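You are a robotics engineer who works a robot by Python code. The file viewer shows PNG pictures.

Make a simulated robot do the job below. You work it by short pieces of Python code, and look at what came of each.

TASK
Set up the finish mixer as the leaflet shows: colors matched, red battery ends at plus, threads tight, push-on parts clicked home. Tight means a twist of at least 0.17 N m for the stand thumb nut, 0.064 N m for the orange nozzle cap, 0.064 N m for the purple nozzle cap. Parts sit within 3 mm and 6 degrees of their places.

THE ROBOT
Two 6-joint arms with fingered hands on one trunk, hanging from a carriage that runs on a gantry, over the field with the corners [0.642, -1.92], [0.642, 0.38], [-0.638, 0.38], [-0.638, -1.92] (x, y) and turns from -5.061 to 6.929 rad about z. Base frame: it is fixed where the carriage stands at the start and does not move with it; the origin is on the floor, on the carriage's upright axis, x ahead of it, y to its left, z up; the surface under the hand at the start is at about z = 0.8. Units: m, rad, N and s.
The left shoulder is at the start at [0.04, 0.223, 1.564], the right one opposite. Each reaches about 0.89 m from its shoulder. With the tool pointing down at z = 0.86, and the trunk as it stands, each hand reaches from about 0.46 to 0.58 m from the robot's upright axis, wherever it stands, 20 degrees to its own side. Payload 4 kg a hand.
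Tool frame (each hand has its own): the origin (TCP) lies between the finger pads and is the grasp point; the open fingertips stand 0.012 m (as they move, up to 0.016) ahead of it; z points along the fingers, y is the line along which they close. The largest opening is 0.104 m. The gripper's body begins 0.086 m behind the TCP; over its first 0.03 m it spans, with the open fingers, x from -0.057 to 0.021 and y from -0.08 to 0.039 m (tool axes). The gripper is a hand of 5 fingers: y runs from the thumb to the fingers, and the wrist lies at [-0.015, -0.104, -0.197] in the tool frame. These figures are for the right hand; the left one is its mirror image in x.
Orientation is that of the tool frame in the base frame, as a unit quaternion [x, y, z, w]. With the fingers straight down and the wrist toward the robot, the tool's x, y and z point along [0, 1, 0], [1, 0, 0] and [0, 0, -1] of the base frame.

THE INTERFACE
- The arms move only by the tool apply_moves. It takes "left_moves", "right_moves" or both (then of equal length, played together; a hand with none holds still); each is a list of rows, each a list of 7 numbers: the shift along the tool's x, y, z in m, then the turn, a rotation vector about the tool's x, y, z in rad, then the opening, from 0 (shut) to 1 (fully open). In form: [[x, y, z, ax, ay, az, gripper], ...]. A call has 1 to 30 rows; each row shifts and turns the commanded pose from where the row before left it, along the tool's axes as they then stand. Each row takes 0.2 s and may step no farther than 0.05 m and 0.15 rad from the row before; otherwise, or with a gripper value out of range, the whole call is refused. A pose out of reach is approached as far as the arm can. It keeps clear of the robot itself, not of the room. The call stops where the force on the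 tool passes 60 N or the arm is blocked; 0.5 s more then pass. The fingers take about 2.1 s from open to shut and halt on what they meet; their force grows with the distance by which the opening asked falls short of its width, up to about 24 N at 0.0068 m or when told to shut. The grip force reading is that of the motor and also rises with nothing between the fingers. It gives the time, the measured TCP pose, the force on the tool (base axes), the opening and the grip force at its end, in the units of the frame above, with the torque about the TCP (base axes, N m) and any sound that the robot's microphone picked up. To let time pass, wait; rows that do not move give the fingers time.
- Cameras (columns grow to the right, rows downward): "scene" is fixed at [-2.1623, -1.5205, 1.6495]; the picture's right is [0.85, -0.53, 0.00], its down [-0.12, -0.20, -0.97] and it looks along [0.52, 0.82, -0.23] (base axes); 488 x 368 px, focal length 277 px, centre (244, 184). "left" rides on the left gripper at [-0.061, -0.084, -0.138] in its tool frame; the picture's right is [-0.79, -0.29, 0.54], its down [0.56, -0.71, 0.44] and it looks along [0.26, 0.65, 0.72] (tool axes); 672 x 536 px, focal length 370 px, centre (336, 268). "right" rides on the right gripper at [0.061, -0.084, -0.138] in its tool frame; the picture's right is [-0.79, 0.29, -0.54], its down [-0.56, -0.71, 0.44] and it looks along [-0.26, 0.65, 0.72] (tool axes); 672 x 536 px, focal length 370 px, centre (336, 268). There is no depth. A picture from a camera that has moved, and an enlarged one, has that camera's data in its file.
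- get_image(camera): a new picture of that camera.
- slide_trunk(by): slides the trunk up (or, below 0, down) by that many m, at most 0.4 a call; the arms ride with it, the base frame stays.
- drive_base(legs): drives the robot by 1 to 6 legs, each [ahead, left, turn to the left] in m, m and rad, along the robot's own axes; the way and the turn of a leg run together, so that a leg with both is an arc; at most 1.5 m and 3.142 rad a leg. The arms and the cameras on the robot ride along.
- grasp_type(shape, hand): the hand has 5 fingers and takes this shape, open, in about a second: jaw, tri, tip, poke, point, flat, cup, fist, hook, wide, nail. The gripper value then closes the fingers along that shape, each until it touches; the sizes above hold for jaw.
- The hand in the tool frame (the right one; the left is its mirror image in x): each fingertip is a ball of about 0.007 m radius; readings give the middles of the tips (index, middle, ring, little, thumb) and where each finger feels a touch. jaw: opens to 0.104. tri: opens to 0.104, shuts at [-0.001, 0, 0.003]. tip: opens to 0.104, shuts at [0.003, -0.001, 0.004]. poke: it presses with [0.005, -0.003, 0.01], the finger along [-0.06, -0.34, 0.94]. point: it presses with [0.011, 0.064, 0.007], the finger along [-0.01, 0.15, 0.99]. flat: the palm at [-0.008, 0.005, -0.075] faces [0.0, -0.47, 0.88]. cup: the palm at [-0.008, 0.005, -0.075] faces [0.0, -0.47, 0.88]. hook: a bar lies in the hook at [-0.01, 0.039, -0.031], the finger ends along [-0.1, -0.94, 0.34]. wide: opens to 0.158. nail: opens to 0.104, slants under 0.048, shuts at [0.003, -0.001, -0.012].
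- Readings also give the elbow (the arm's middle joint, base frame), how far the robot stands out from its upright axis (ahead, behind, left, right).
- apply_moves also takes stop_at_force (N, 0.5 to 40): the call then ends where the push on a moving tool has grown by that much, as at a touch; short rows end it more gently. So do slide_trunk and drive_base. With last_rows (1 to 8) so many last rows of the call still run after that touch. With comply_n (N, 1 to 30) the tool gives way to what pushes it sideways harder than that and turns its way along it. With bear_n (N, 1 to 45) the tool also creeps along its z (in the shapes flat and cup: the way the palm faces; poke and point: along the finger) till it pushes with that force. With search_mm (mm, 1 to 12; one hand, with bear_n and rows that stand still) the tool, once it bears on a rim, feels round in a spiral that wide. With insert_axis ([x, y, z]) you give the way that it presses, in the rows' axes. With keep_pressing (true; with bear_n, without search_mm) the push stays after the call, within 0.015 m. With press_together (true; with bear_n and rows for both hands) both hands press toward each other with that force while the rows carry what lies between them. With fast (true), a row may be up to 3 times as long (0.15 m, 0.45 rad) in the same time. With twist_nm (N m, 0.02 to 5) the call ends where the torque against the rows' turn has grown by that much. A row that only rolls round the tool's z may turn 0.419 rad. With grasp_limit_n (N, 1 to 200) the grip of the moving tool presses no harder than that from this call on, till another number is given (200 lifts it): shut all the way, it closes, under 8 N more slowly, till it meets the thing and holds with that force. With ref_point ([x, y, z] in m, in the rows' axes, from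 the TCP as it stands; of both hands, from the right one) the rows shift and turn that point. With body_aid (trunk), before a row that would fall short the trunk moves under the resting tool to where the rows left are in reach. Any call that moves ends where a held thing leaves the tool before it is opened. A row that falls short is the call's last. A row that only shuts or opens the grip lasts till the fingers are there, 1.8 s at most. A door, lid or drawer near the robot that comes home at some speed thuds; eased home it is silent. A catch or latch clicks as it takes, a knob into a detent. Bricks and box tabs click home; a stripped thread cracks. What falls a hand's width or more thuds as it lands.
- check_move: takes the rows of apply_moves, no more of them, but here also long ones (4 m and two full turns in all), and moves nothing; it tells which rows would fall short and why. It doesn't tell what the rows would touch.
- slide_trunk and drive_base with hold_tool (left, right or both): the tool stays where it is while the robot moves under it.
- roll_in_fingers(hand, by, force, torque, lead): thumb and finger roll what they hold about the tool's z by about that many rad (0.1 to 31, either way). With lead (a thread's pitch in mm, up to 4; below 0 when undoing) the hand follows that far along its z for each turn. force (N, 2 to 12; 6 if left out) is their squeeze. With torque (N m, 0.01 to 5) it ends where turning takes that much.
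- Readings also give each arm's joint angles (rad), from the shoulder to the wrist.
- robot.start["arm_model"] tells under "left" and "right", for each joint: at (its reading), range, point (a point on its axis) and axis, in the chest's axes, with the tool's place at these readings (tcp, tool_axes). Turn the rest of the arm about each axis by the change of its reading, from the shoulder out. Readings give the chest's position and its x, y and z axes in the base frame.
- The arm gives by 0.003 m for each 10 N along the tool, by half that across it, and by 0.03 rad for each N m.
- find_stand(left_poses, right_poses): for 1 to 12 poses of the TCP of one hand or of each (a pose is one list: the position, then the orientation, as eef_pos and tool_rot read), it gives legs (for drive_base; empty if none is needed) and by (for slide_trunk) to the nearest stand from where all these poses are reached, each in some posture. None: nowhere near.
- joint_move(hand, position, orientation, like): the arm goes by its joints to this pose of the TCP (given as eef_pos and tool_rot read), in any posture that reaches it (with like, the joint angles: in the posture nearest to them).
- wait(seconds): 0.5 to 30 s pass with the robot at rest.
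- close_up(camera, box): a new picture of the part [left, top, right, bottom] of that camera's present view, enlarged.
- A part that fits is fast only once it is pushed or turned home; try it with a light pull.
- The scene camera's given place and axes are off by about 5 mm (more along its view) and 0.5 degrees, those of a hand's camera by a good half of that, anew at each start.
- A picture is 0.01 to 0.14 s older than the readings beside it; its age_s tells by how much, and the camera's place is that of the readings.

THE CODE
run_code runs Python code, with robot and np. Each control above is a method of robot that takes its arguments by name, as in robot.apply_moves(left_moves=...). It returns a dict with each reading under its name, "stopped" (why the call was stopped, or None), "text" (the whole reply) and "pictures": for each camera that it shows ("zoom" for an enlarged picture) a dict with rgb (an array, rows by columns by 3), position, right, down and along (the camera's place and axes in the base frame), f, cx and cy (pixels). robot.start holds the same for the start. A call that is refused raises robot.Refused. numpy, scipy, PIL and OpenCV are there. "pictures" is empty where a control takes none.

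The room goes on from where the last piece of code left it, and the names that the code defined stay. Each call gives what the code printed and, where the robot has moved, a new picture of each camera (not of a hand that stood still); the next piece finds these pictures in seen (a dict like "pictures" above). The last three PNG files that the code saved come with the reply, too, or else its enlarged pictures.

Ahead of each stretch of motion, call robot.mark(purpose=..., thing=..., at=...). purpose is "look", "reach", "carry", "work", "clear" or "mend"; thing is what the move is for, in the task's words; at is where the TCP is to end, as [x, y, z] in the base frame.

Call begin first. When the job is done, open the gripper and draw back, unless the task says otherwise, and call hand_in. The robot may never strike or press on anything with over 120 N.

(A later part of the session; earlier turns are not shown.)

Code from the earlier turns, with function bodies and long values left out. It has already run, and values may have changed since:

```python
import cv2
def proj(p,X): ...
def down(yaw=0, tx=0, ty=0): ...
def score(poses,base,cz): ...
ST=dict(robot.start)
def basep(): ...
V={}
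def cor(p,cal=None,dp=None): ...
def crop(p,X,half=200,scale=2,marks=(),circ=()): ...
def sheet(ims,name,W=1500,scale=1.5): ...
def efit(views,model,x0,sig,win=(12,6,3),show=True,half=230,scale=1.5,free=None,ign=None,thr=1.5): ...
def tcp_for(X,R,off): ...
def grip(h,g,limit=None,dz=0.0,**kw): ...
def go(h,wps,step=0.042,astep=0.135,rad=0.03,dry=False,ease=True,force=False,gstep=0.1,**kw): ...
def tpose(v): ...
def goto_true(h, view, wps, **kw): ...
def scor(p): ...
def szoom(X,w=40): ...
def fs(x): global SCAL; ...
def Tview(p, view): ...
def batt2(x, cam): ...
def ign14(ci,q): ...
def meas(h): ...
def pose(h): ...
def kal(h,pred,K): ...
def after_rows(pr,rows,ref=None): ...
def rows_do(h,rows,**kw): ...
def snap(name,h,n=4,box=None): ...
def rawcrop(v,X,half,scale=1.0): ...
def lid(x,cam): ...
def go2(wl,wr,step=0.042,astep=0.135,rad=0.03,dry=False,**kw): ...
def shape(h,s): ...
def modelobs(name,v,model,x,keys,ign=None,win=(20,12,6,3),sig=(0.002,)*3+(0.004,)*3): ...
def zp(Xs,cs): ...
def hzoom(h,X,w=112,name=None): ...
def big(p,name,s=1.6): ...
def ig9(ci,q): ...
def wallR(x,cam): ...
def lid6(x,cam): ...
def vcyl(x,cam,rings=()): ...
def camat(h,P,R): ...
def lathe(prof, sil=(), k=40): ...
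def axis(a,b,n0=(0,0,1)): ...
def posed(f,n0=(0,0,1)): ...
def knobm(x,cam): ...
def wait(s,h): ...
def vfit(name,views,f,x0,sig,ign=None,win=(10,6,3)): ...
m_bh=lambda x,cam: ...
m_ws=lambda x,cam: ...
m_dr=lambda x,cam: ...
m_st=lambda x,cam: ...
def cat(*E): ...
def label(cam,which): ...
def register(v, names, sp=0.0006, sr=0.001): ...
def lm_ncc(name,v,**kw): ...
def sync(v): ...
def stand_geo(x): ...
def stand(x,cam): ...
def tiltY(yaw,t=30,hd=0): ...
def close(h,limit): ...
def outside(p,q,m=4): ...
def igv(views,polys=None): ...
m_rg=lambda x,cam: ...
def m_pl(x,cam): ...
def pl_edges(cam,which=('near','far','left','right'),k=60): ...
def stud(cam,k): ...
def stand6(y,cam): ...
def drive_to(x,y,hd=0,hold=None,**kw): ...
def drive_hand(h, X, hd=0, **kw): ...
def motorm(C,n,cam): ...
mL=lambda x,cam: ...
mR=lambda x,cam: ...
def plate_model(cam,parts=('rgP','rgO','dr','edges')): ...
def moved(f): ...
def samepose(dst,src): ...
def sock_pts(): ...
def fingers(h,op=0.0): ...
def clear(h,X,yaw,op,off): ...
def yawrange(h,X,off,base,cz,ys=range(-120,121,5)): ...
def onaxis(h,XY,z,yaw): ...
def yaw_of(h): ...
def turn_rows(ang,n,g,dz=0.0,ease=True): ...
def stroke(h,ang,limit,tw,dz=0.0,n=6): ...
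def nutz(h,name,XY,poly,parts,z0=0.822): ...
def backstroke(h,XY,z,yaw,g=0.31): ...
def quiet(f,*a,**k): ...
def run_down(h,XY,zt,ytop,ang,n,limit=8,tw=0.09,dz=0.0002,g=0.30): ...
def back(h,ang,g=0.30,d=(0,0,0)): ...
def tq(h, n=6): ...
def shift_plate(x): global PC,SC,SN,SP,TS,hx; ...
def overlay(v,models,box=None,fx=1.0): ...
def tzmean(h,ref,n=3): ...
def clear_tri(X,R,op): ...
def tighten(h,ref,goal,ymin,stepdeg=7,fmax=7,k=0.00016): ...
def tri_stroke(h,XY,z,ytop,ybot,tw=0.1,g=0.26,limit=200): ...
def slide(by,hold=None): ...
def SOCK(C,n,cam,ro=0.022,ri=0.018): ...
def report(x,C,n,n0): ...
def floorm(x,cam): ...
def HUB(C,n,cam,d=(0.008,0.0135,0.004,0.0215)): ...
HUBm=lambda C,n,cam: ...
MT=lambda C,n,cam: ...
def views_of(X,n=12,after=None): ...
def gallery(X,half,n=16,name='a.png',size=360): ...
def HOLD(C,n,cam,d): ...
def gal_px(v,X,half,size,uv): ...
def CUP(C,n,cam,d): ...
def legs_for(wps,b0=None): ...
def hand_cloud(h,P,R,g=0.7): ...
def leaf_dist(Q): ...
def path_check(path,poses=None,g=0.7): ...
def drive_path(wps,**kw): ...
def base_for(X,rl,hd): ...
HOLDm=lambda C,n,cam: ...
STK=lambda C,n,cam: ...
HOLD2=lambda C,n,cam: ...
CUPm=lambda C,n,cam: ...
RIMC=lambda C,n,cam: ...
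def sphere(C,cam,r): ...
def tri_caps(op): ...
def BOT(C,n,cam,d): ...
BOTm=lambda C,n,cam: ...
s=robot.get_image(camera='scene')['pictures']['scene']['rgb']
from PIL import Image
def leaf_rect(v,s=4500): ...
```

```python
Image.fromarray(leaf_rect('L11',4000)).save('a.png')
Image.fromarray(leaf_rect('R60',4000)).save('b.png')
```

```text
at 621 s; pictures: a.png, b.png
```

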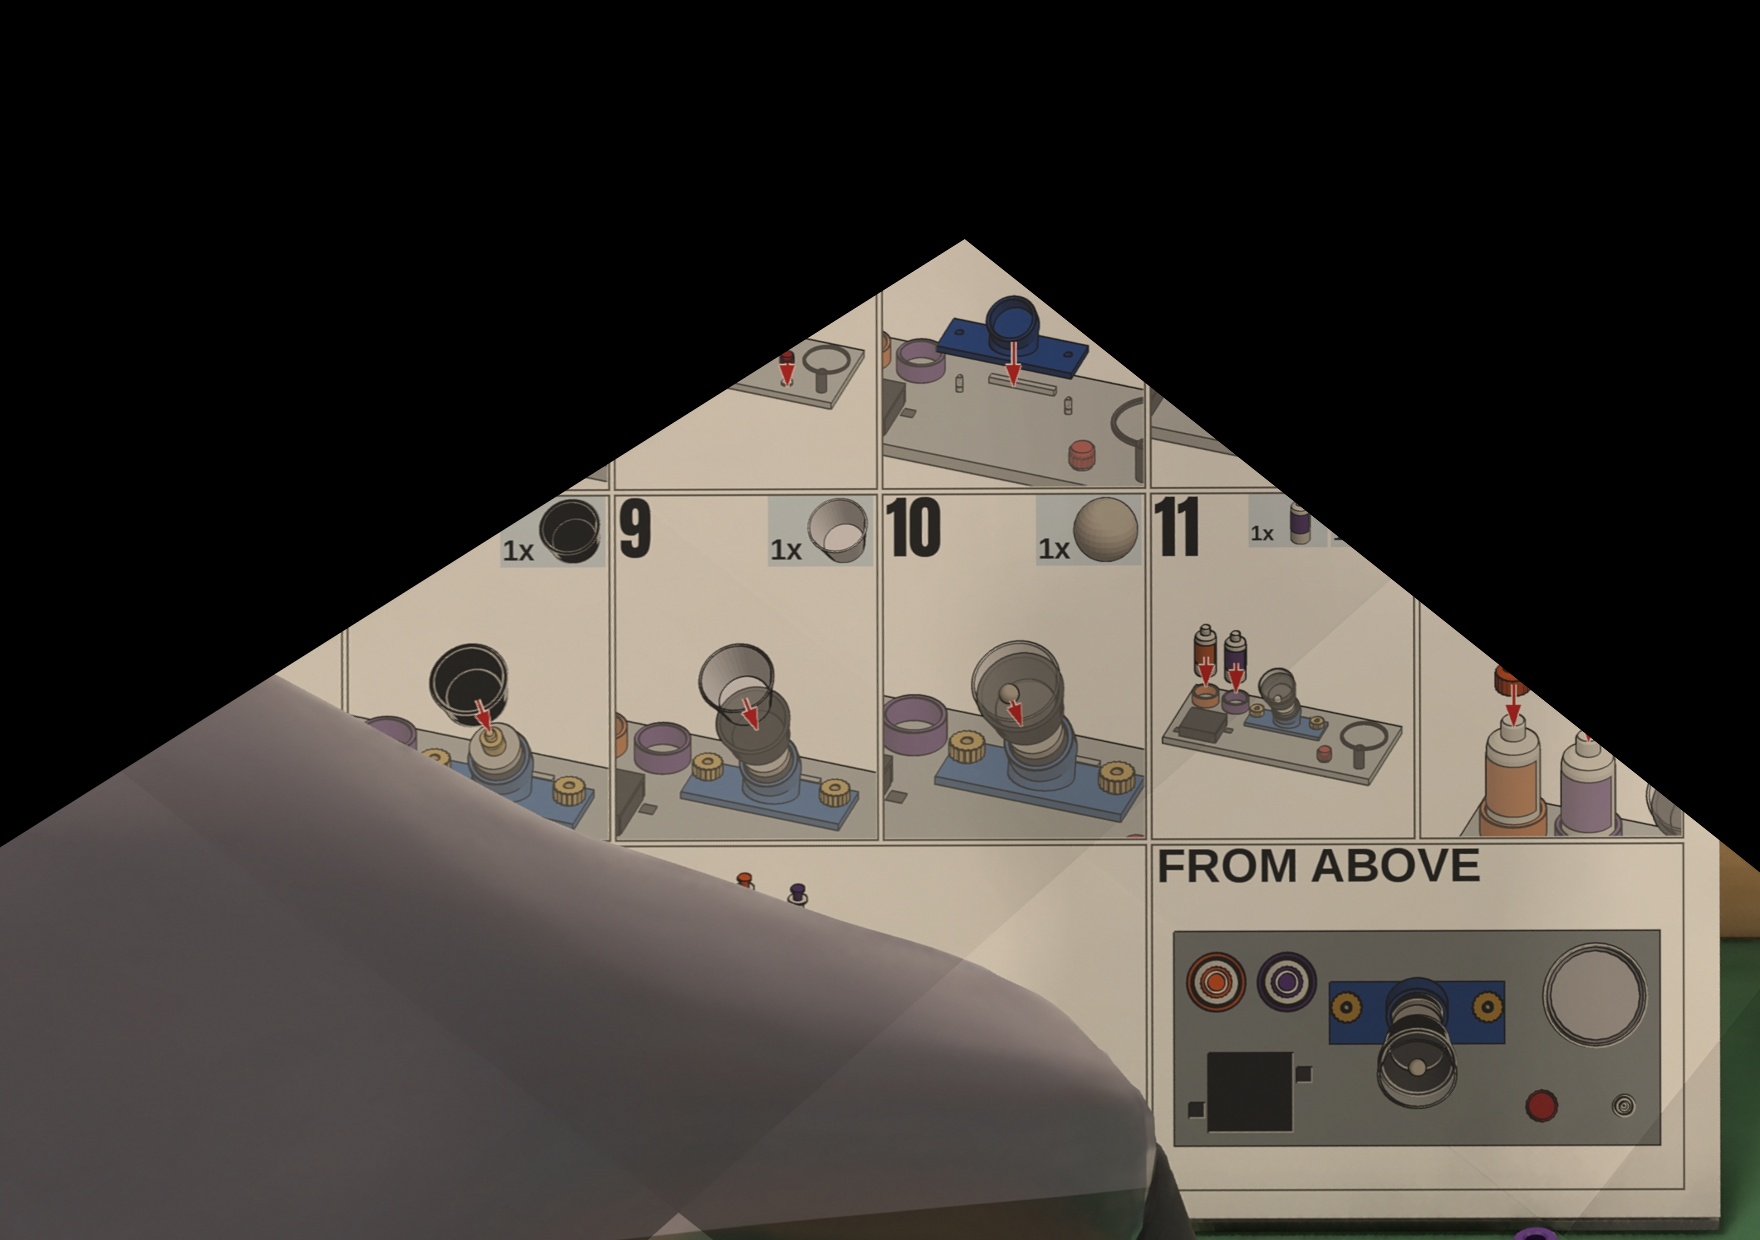

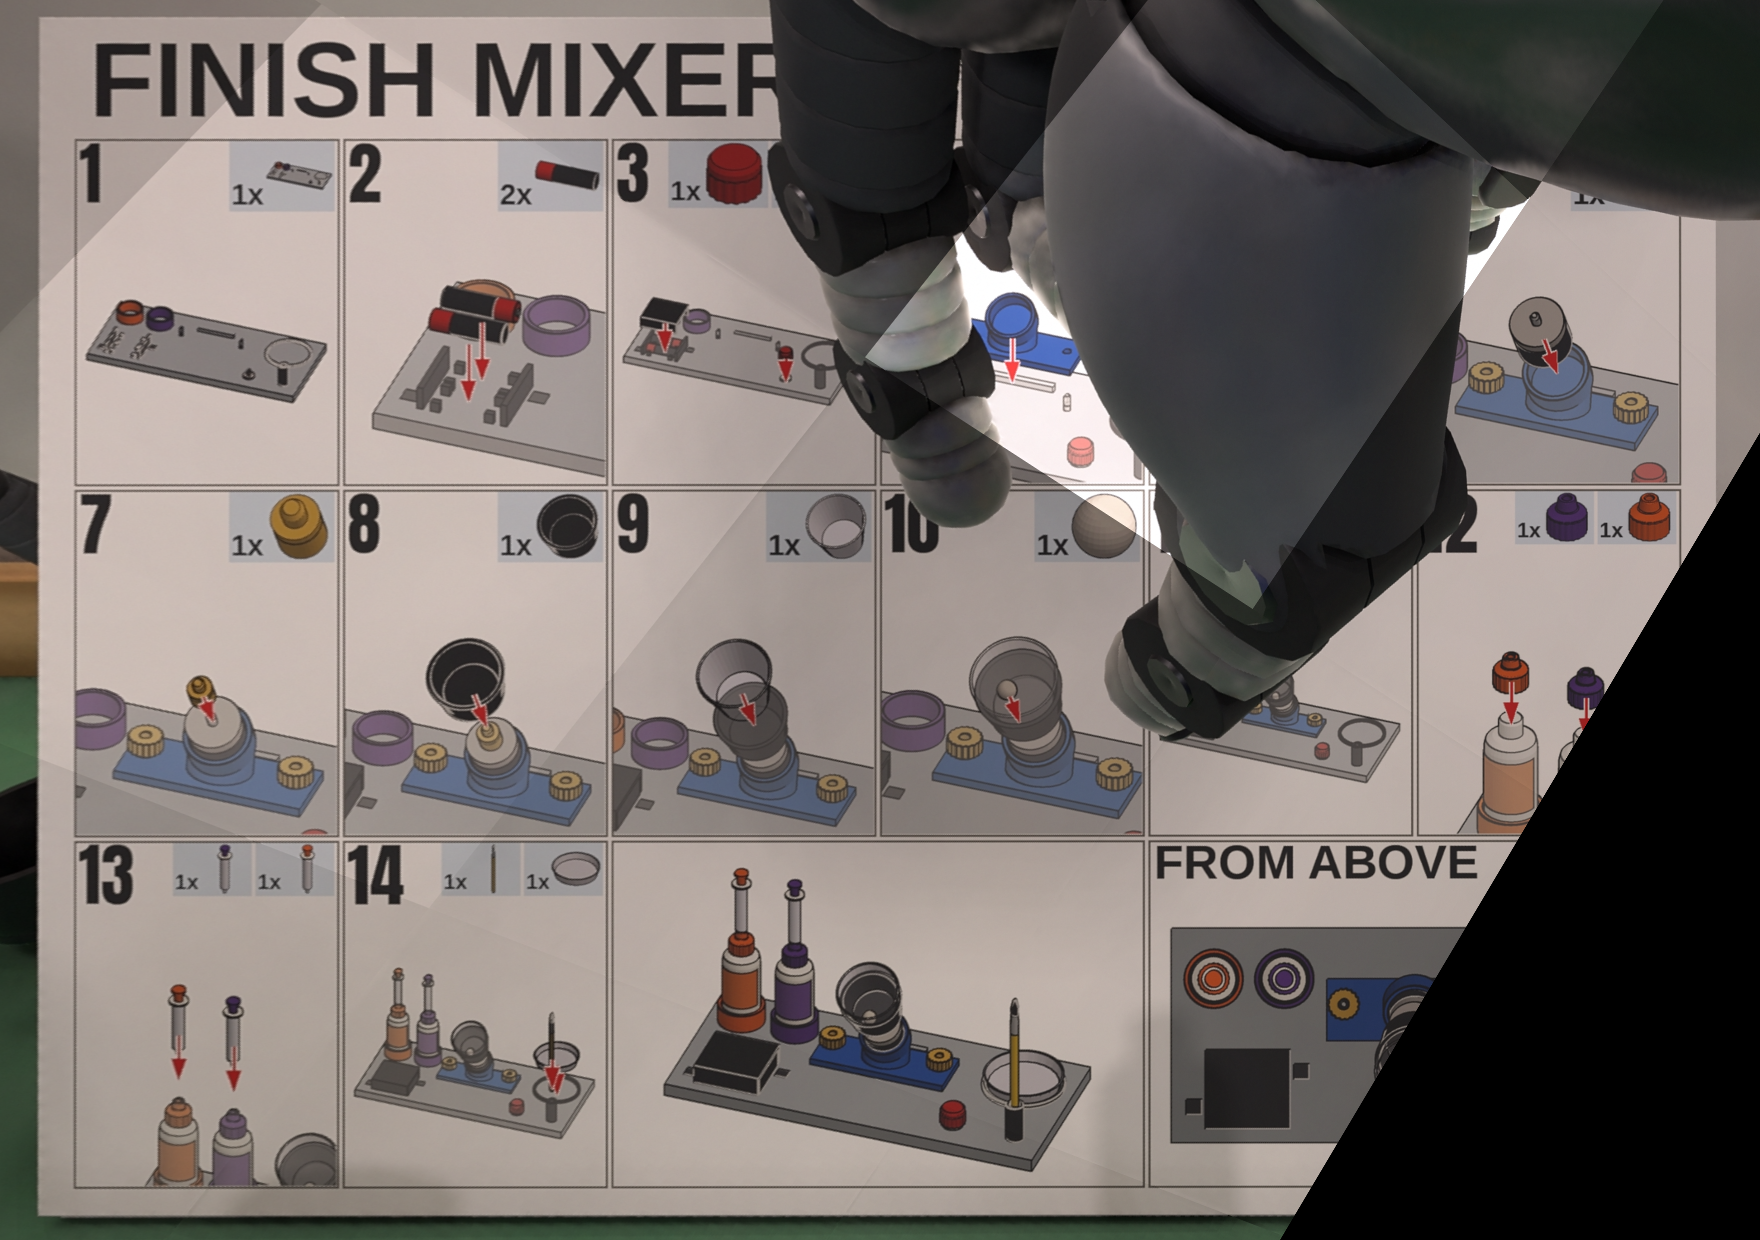

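```python
def CAPm(rs=0.0113,hs=0.011,rn=0.0052,hn=0.021,rh=0.0025):
    return lathe([(0.0,rs,'front'),(hs,rs,'front'),(hn,rn,'back'),(hn,rh,'all')],[(0.001,rs,hs-0.001,rs)])
def mcap(x,cam): return CAPm(*x[3:8])(np.array(x[:3]),np.array([0,0,1.]),cam)
ims=[]
for c0,vs in (((0.6701,-0.0637),['L74','L37','L41','L57','R12','R14','R10','L11']),((0.7291,-0.0558),['L74','L41','L57','R12','R14','R10','R8','L11'])):
    x,im=efit(vs,mcap,[*c0,0.8,0.0113,0.011,0.0052,0.021,0.0025],[0.002,0.002,0.0003,0.001,0.001,0.001,0.001,0.001],win=(10,6,3))
    print(x*1e3);ims+=[cv2.resize(i,(400,400)) for i in im]
sheet(ims,'a.png',scale=1)
```

```text
[670.5566 -63.1189 800.2059  11.0817  11.2316   4.9266  20.5642   2.2952]
[729.5644 -55.2809 799.7002  11.0536  11.6046   4.9784  20.9686   2.246 ]
at 621 s; pictures: none, as the robot has not moved
```

```python
import os
print(Image.open('a.png').size, os.path.getsize('a.png'))
sheet(ims[:6]+ims[8:14],'c.png',scale=1)
```

```text
(1220, 2430) 2156693
at 621 s; pictures: c.png
```

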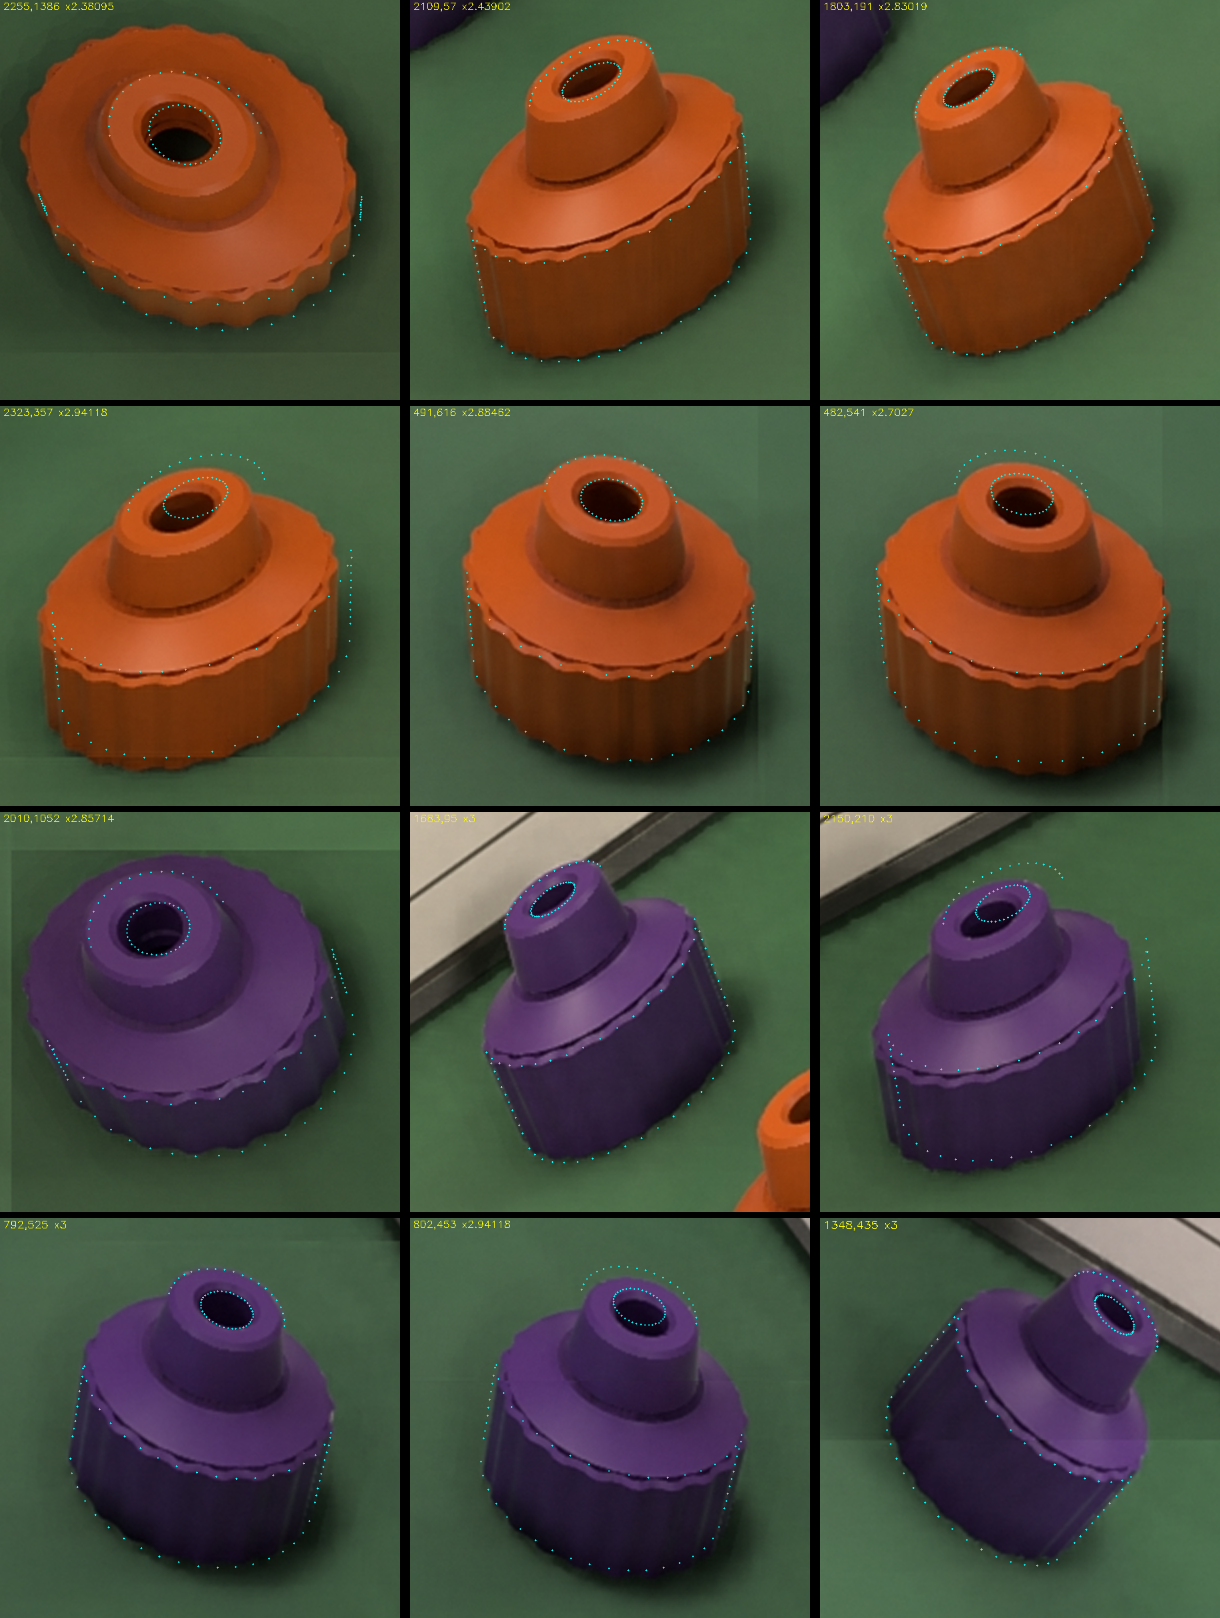

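```python
CAPO=np.array([0.6705,-0.0631,0.8]);CAPP=np.array([0.7295,-0.0553,0.8])
CAP=CAPm(0.0111,0.0114,0.00495,0.0208,0.00228)
p,R=pose('left')
robot.mark(purpose='clear',thing='orange bottle',at=[float(p[0]),float(p[1]),0.935])
grip('left',0.46)
print(ST['left_finger_gap'],ST.get('left_touch'),ST['left_ft_force'])
```

```text
left t 622.4 pos [ 0.4614 -0.0442  0.8748] ypr [10.  -0.9 -0.3] F [1.2, -0.1, 0.5] T [-0.02, -0.02, -0.04] gap 0.0477 gf 0.1
  | left_mean force: [0.14, 0.1, 0.38]
  | right_mean force: [-0.06, -0.14, -0.1]
  | left joints allow a turn about the tool's z of: [2.443, -2.443]
  tips [-0.0074, 0.0308, 0.0031] [0.0104, 0.0312, 0.0041] [0.0002, -0.0319, 0.0032]
0.0477 [[-0.0051, 0.0135, 0.0038], [0.0101, 0.0143, 0.0034], None, None, [-0.0003, -0.017, 0.0024]] [1.2, -0.1, 0.5]
at 622 s; pictures: scene, left
```

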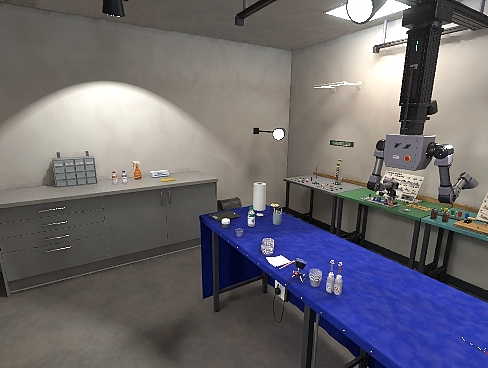

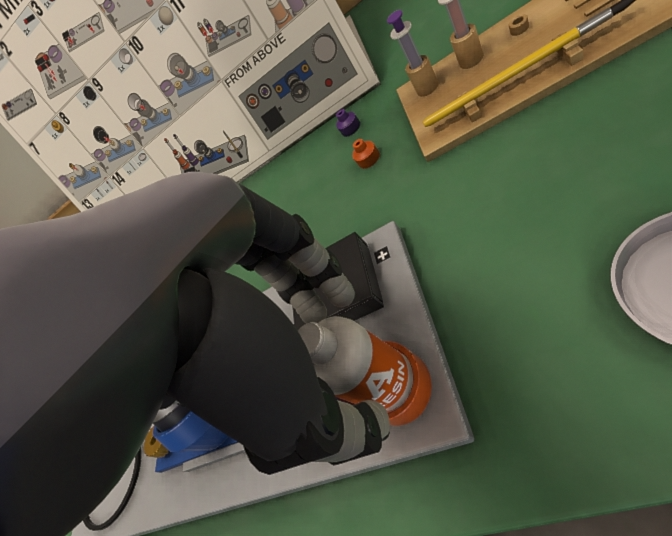

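```python
b,cz=basep()
for y in (45,0,-60,-115):
    print(y,score([('left',np.array([0.461,-0.041,0.902]),down(y,-2.8)),('left',np.array([0.461,-0.041,0.8125]),down(y,-2.8))],b,cz))
p,R=pose('left')
R1=down(45,-2.8);ref=np.array([0.0015,0.0005,0.0037]);ref=list(map(float,ref))
robot.mark(purpose='clear',thing='orange bottle',at=[0.461,-0.042,0.93])
go('left',[(p+[0,0,0.04],R,0.46),(np.array([p[0],p[1],0.93]),R1,0.38)],rad=0.015)
robot.mark(purpose='reach',thing='orange nozzle cap',at=[0.6705,-0.0631,0.8125])
X=tcp_for(CAPO,pose('left')[1],ref)
drive_hand('left',X)
snap('L80','left');snap('R83','right')
big(V['L80'],'a.png',0.5);big(V['R83'],'b.png',0.5)
```

```text
45 [np.float64(0.08523049333482732), np.float64(0.09811694230893028)]
0 [np.float64(0.12679259712437912), np.float64(0.11221987575522424)]
-60 [np.float64(0.12185850406911249), np.float64(0.10864253959663046)]
-115 [np.float64(0.017498885522567176), np.float64(0.059479523176511985)]
left t 624.1 pos [ 0.4612 -0.0437  0.9307] ypr [45.2 -2.8 -0. ] F [-0.4, 0.5, 0.1] T [-0.03, -0.01, 0.02] gap 0.0401 gf 0.1
  | left joints allow a turn about the tool's z of: [2.793, -1.396]
base [ 0.2495 -0.3758 -0.0015] 1.4259 None L [ 0.6703 -0.0637  0.9306] R [ 0.7179 -0.4959  1.0307]
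at 626 s; pictures: scene, right, left, a.png, b.png
```

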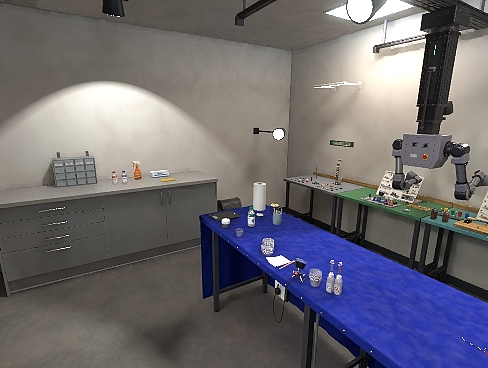

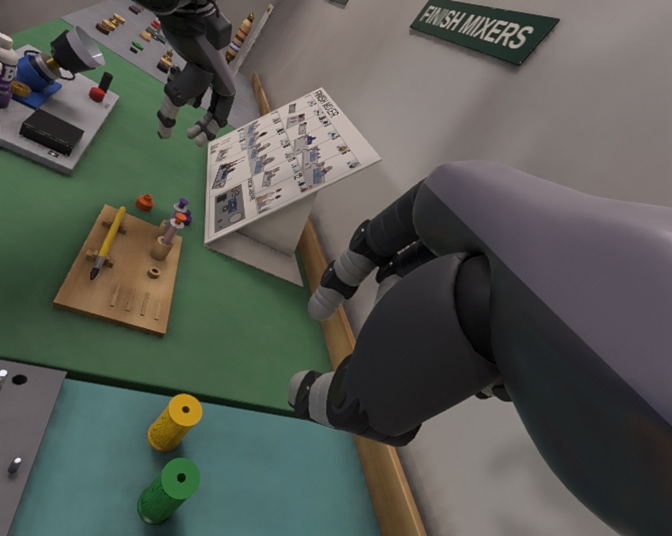

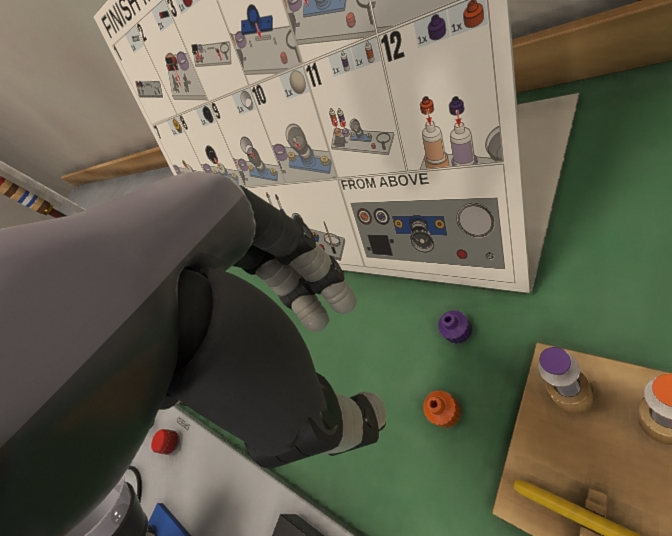

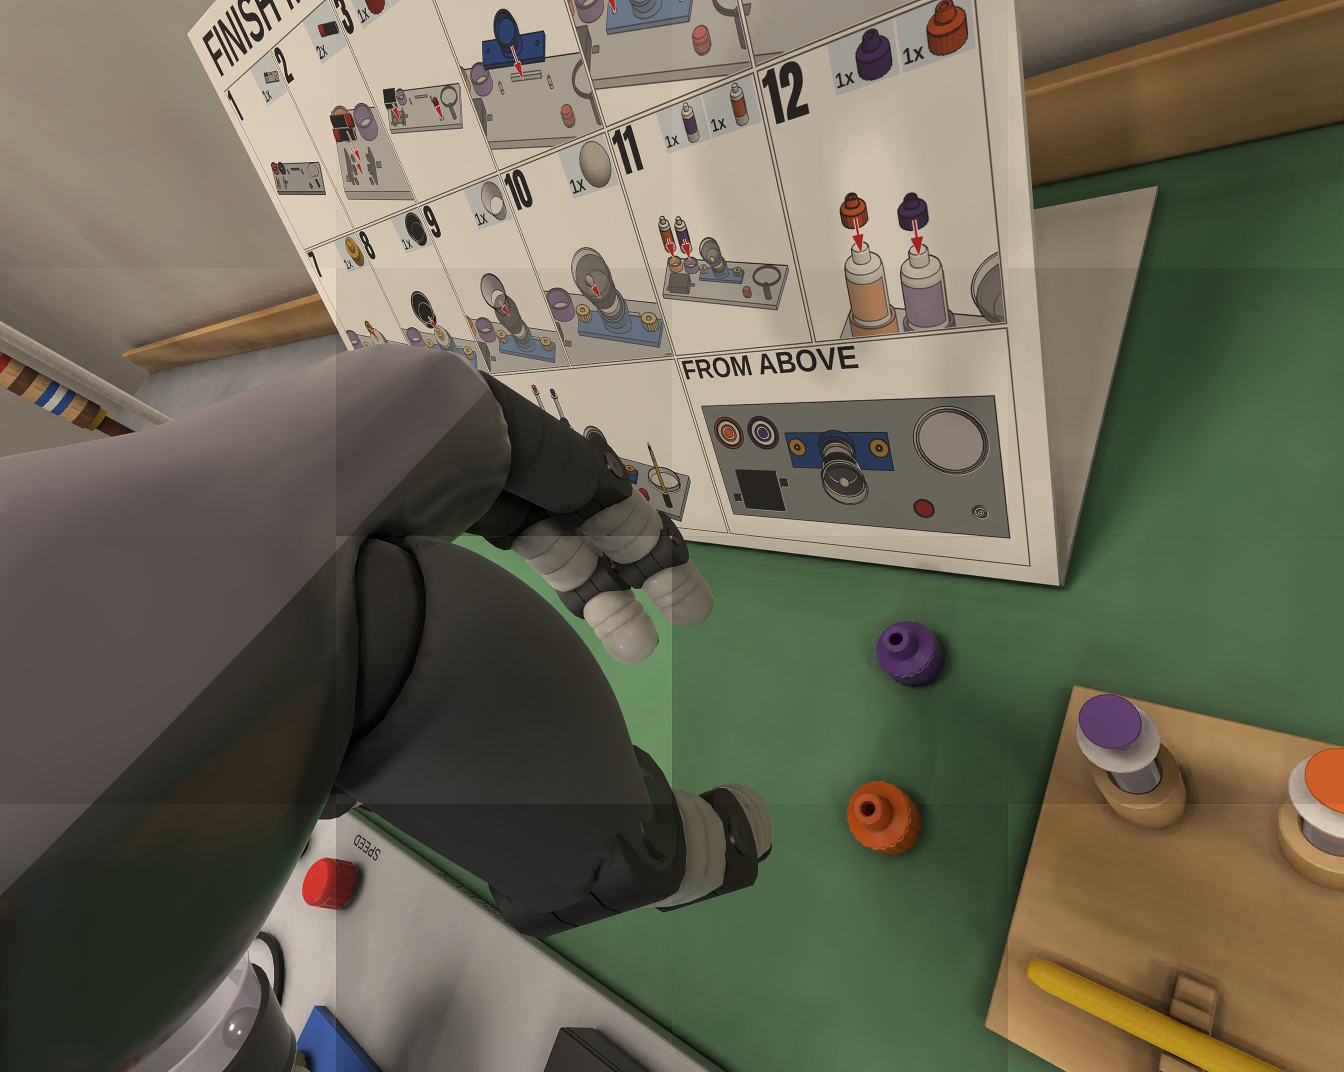

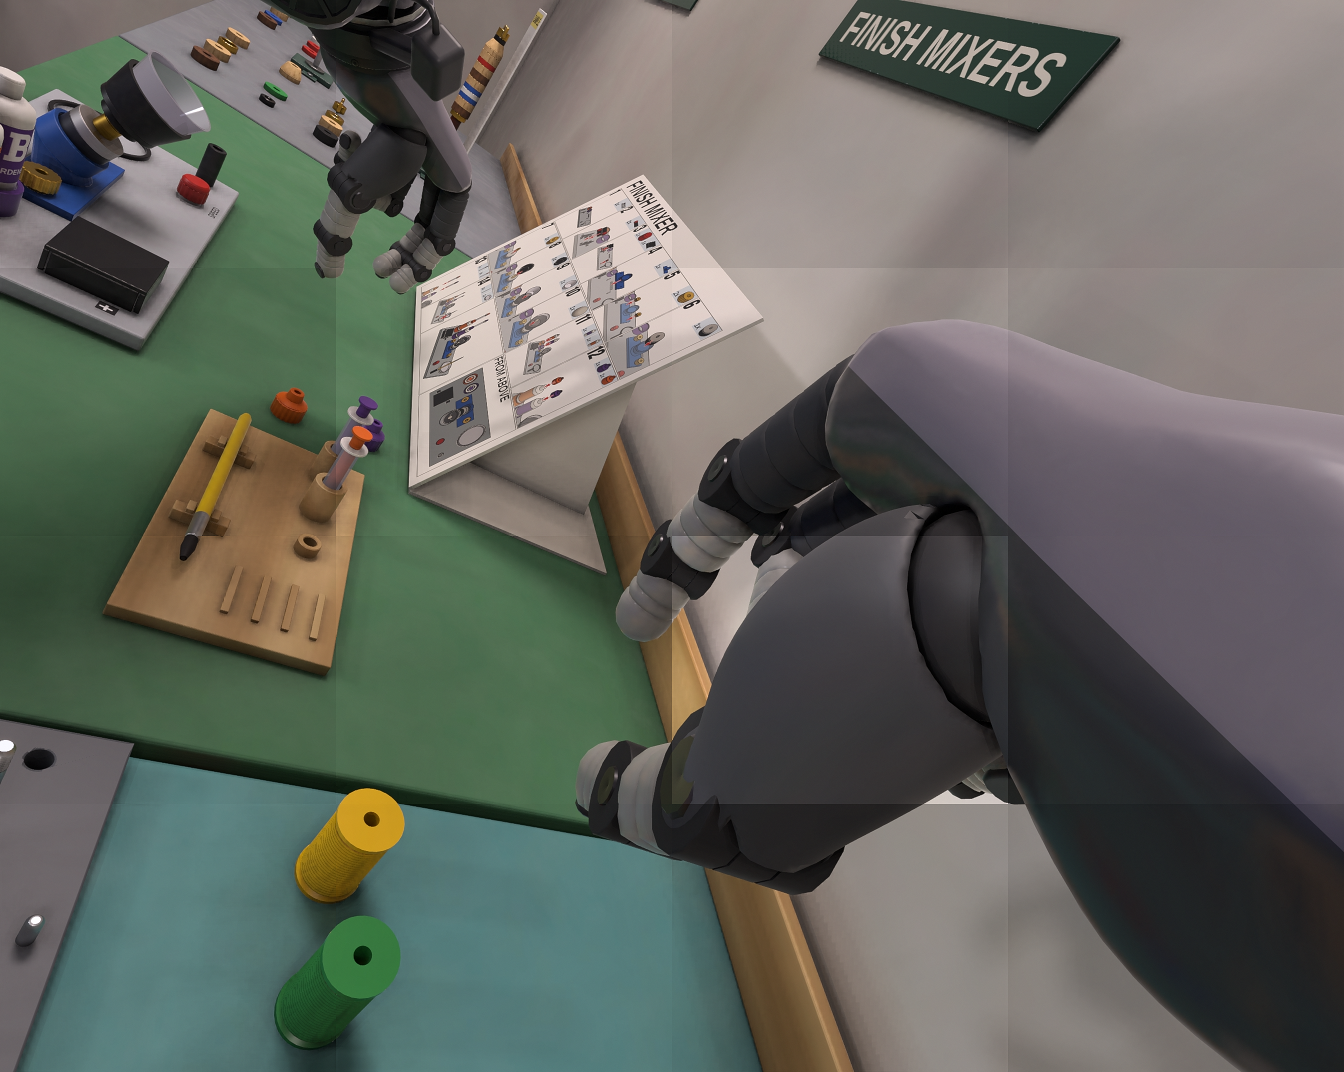

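```python
for c in (CAPO,CAPP):
    x,im=efit(['L80'],posed(CAP),[*c,0,0],[0.002,0.002,0.0002,0.001,0.001],win=(10,6,3));print(x*1e3)
    if c is CAPO: xo=x.copy()
    else: xp=x.copy()
```

```text
[670.624  -63.9513 799.6471  -0.6277  -0.8436]
[729.5953 -55.9449 799.672   -0.743   -0.757 ]
at 626 s; pictures: none, as the robot has not moved
```

```python
R1=down(45,-2.8);C=np.array([0.6706,-0.0638])
robot.mark(purpose='reach',thing='orange nozzle cap',at=[0.6706,-0.0638,0.8128])
go('left',[(tcp_for([*C,0.815],R1,ref),R1,0.36)])
r=go('left',[(tcp_for([*C,0.8085],R1,ref),R1,0.36)],step=0.0017,ease=False,stop_at_force=2.0)
print(ST['left_fingertips'])
hzoom('left',CAPO+[0,0,0.01],168,'L81');Image.fromarray(V['L81']['rgb']).save('a.png')
hzoom('right',CAPO+[0,0,0.01],112,'R84');Image.fromarray(V['R84']['rgb']).save('b.png')
```

```text
left t 627.4 pos [ 0.6713 -0.0648  0.8182] ypr [45.2 -2.8 -0.1] F [-0.3, -0.2, 0.3] T [0.0, -0.01, 0.01] gap 0.0375 gf 0.0
  | left joints allow a turn about the tool's z of: [3.665, -2.094]
left t 629.0 pos [ 0.6712 -0.0664  0.8138] ypr [44.7 -2.8 -0.1] F [-0.5, 1.5, 0.4] T [-0.03, 0.02, 0.01] gap 0.0379 gf 0.1
  STOPPED: stopped in row 4 (left hand): the force on the tool changed by as much as was asked; the commanded pose now lies on the row's line, as far along as the tool got
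  | left joints allow a turn about the tool's z of: [3.665, -2.094]
  | stopped in row 4 (left hand): the force on the tool changed by as much as was asked; the commanded pose now lies on the row's line, as far along as the tool got
[[-0.0075, 0.024, 0.0038], [0.0103, 0.0257, 0.0045], [0.026, -0.0075, -0.0549], [0.042, -0.0107, -0.0615], [0.0001, -0.0262, 0.003]]
at 629 s; pictures: scene, left, a.png, b.png
```

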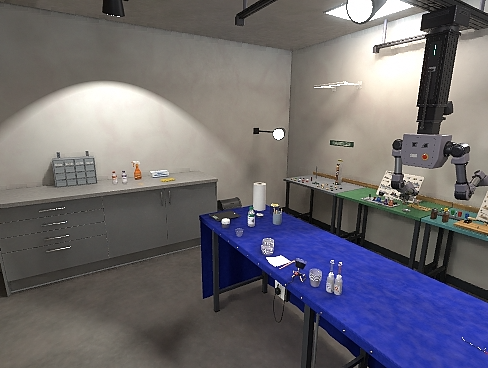

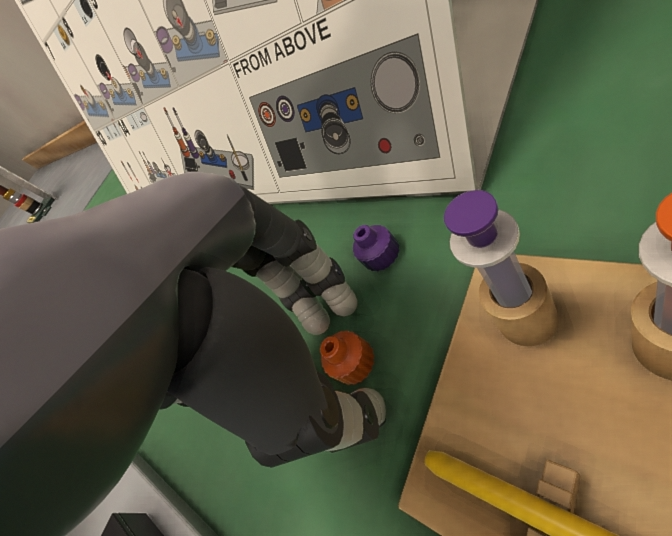

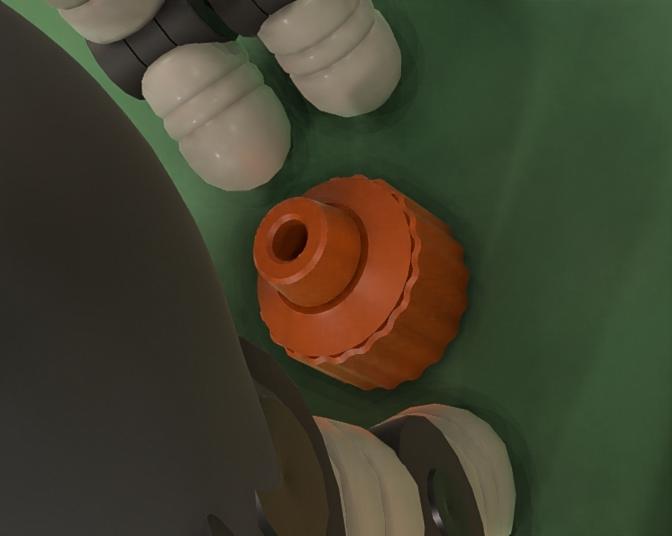

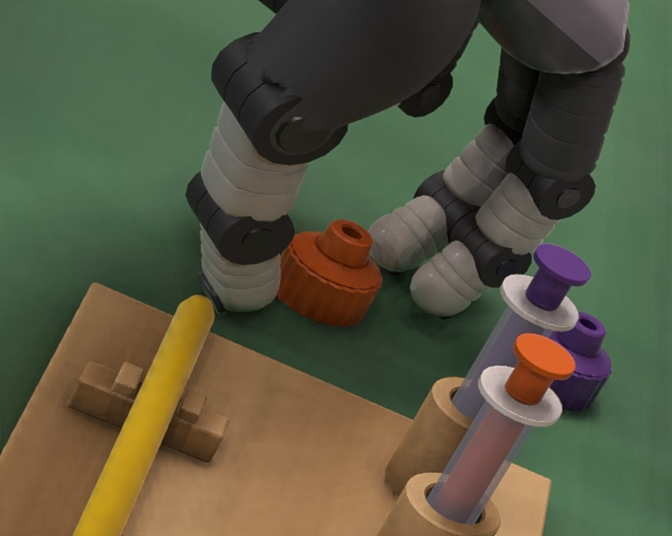

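```python
x,im=efit(['L81'],posed(CAP),[0.6706,-0.0638,0.8,0,0],[0.002,0.002,0.002,0.001,0.001],win=(14,8,4,3));print(x*1e3)
P,R=tpose('L81');print(R.T@(x[:3]+[0,0,0.009]-P)*1e3, P)
sheet(im,'a.png',scale=1)
```

```text
[670.2433 -64.6677 800.4905  -0.0912  -1.0066]
[1.9276 0.2897 4.3331] [ 0.6712 -0.0664  0.8138]
at 629 s; pictures: a.png
```

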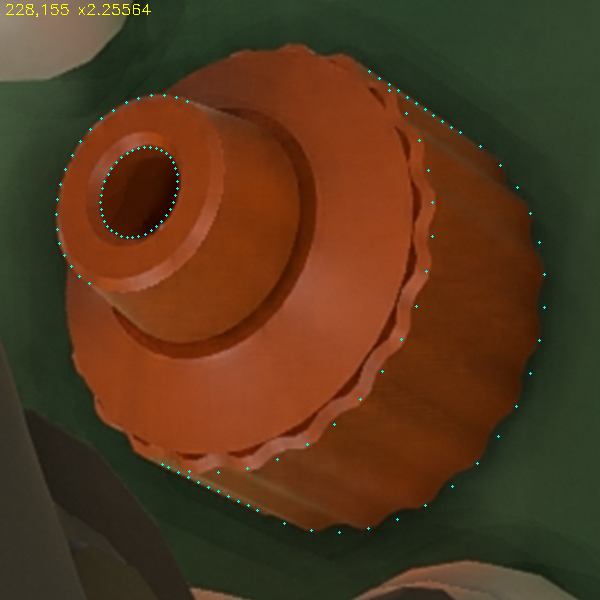

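```python
robot.mark(purpose='reach',thing='orange nozzle cap',at=[0.671,-0.0664,0.813])
rows_do('left',[[0,0,0,0.031,0,0,0.28]]+[[0,0,0,0,0,0,0.0]]*3,ref_point=[0,-0.026,0.008],grasp_limit_n=8)
print(ST['left_fingertips'],ST['left_touch'])
hzoom('left',CAPO+[0,0,0.01],168,'L82');Image.fromarray(V['L82']['rgb']).save('a.png')
hzoom('right',CAPO+[0,0,0.01],112,'R85');Image.fromarray(V['R85']['rgb']).save('b.png')
```

```text
left t 631.1 pos [ 0.6711 -0.0663  0.8128] ypr [44.7 -1.  -0.1] F [-0.3, -0.2, 0.0] T [0.02, -0.01, 0.0] gap 0.0128 gf 8.0
  | left_mean force: [-0.04, 0.2, -0.12]
  | left_touch: [[-0.0039, 0.0082, 0.0034], [0.0067, 0.0088, 0.0042], -, -, [-0.0003, -0.0113, 0.0031]]
  | right_mean force: [0.17, -0.09, -0.12]
  | left joints allow a turn about the tool's z of: [3.665, -2.094]
[[-0.0065, 0.0125, 0.0038], [0.0105, 0.0127, 0.0043], [0.0272, -0.007, -0.0618], [0.0421, -0.0101, -0.0649], [-0.0005, -0.0161, 0.003]] [[-0.0039, 0.0082, 0.0034], [0.0067, 0.0088, 0.0042], None, None, [-0.0003, -0.0113, 0.0031]]
at 631 s; pictures: scene, left, a.png, b.png
```

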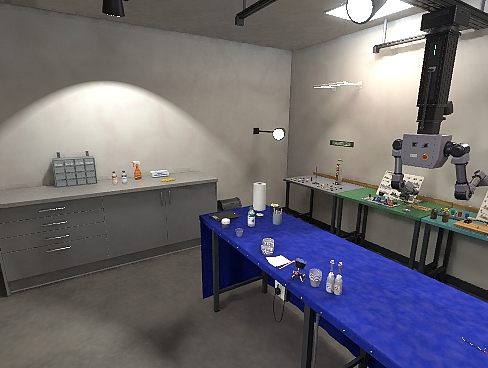

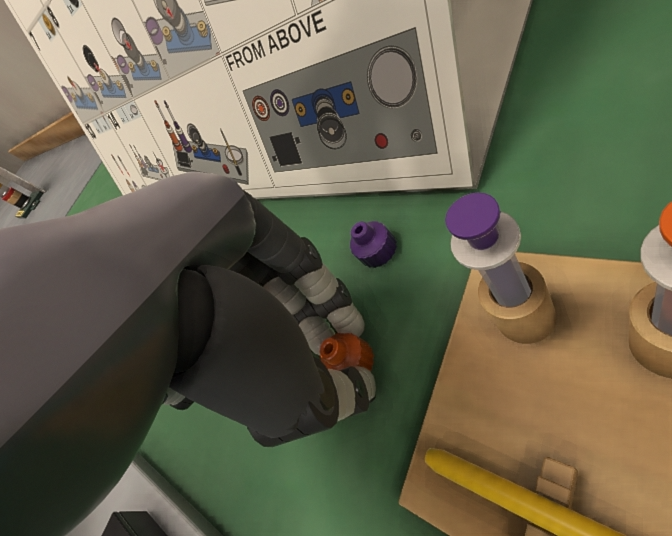

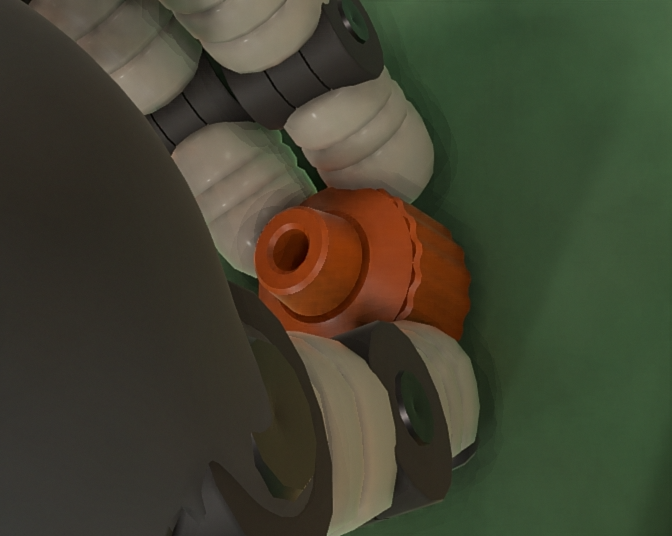

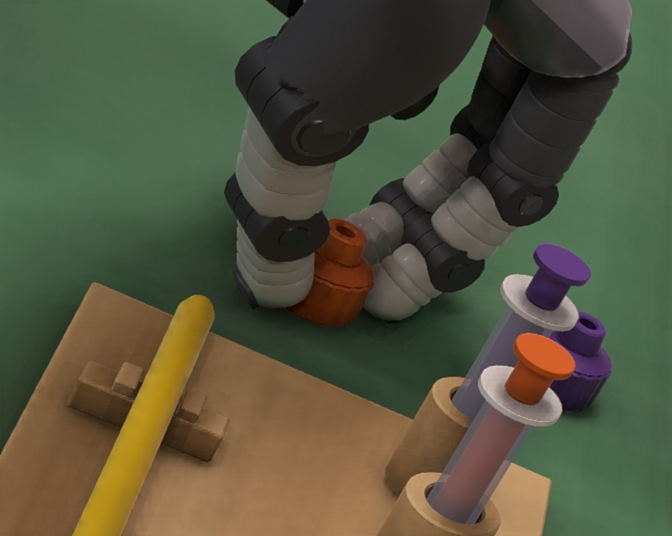

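```python
p,R=pose('left')
robot.mark(purpose='carry',thing='orange nozzle cap',at=[0.4615,-0.0425,0.91])
go('left',[(np.array([p[0],p[1],0.928]),R,0.0)])
print(ST['left_fingertips'],ST['left_touch'])
if ST['left_finger_gap']>0.009:
    drive_hand('left',tcp_for([0.4611,-0.041,0.92],pose('left')[1],[0.0012,-0.0008,0.0128]))
    snap('L83','left');snap('R86','right')
    big(V['L83'],'a.png',0.5)
    Image.fromarray(crop(cor(V['R86']),np.array([0.461,-0.03,0.89]),330,2)).save('b.png')
```

```text
left t 632.4 pos [ 0.6712 -0.0656  0.928 ] ypr [44.7 -1.  -0. ] F [-0.6, 0.0, -0.3] T [-0.01, 0.02, 0.01] gap 0.0125 gf 8.8
  | left_touch: [[-0.0043, 0.0086, 0.0037], [0.007, 0.0089, 0.004], -, -, [0.0003, -0.0111, 0.0032]]
  | left joints allow a turn about the tool's z of: [2.793, -1.396]
[[-0.0065, 0.0125, 0.0038], [0.0105, 0.0127, 0.0043], [0.0272, -0.0042, -0.0658], [0.0431, -0.0069, -0.07], [-0.0005, -0.0161, 0.003]] [[-0.0043, 0.0086, 0.0037], [0.007, 0.0089, 0.004], None, None, [0.0003, -0.0111, 0.0032]]
base [ 0.0393 -0.3512 -0.0041] 1.4279 None L [ 0.4622 -0.042   0.9282] R [ 0.5087 -0.4729  1.0296]
at 634 s; pictures: scene, right, left, a.png, b.png
```

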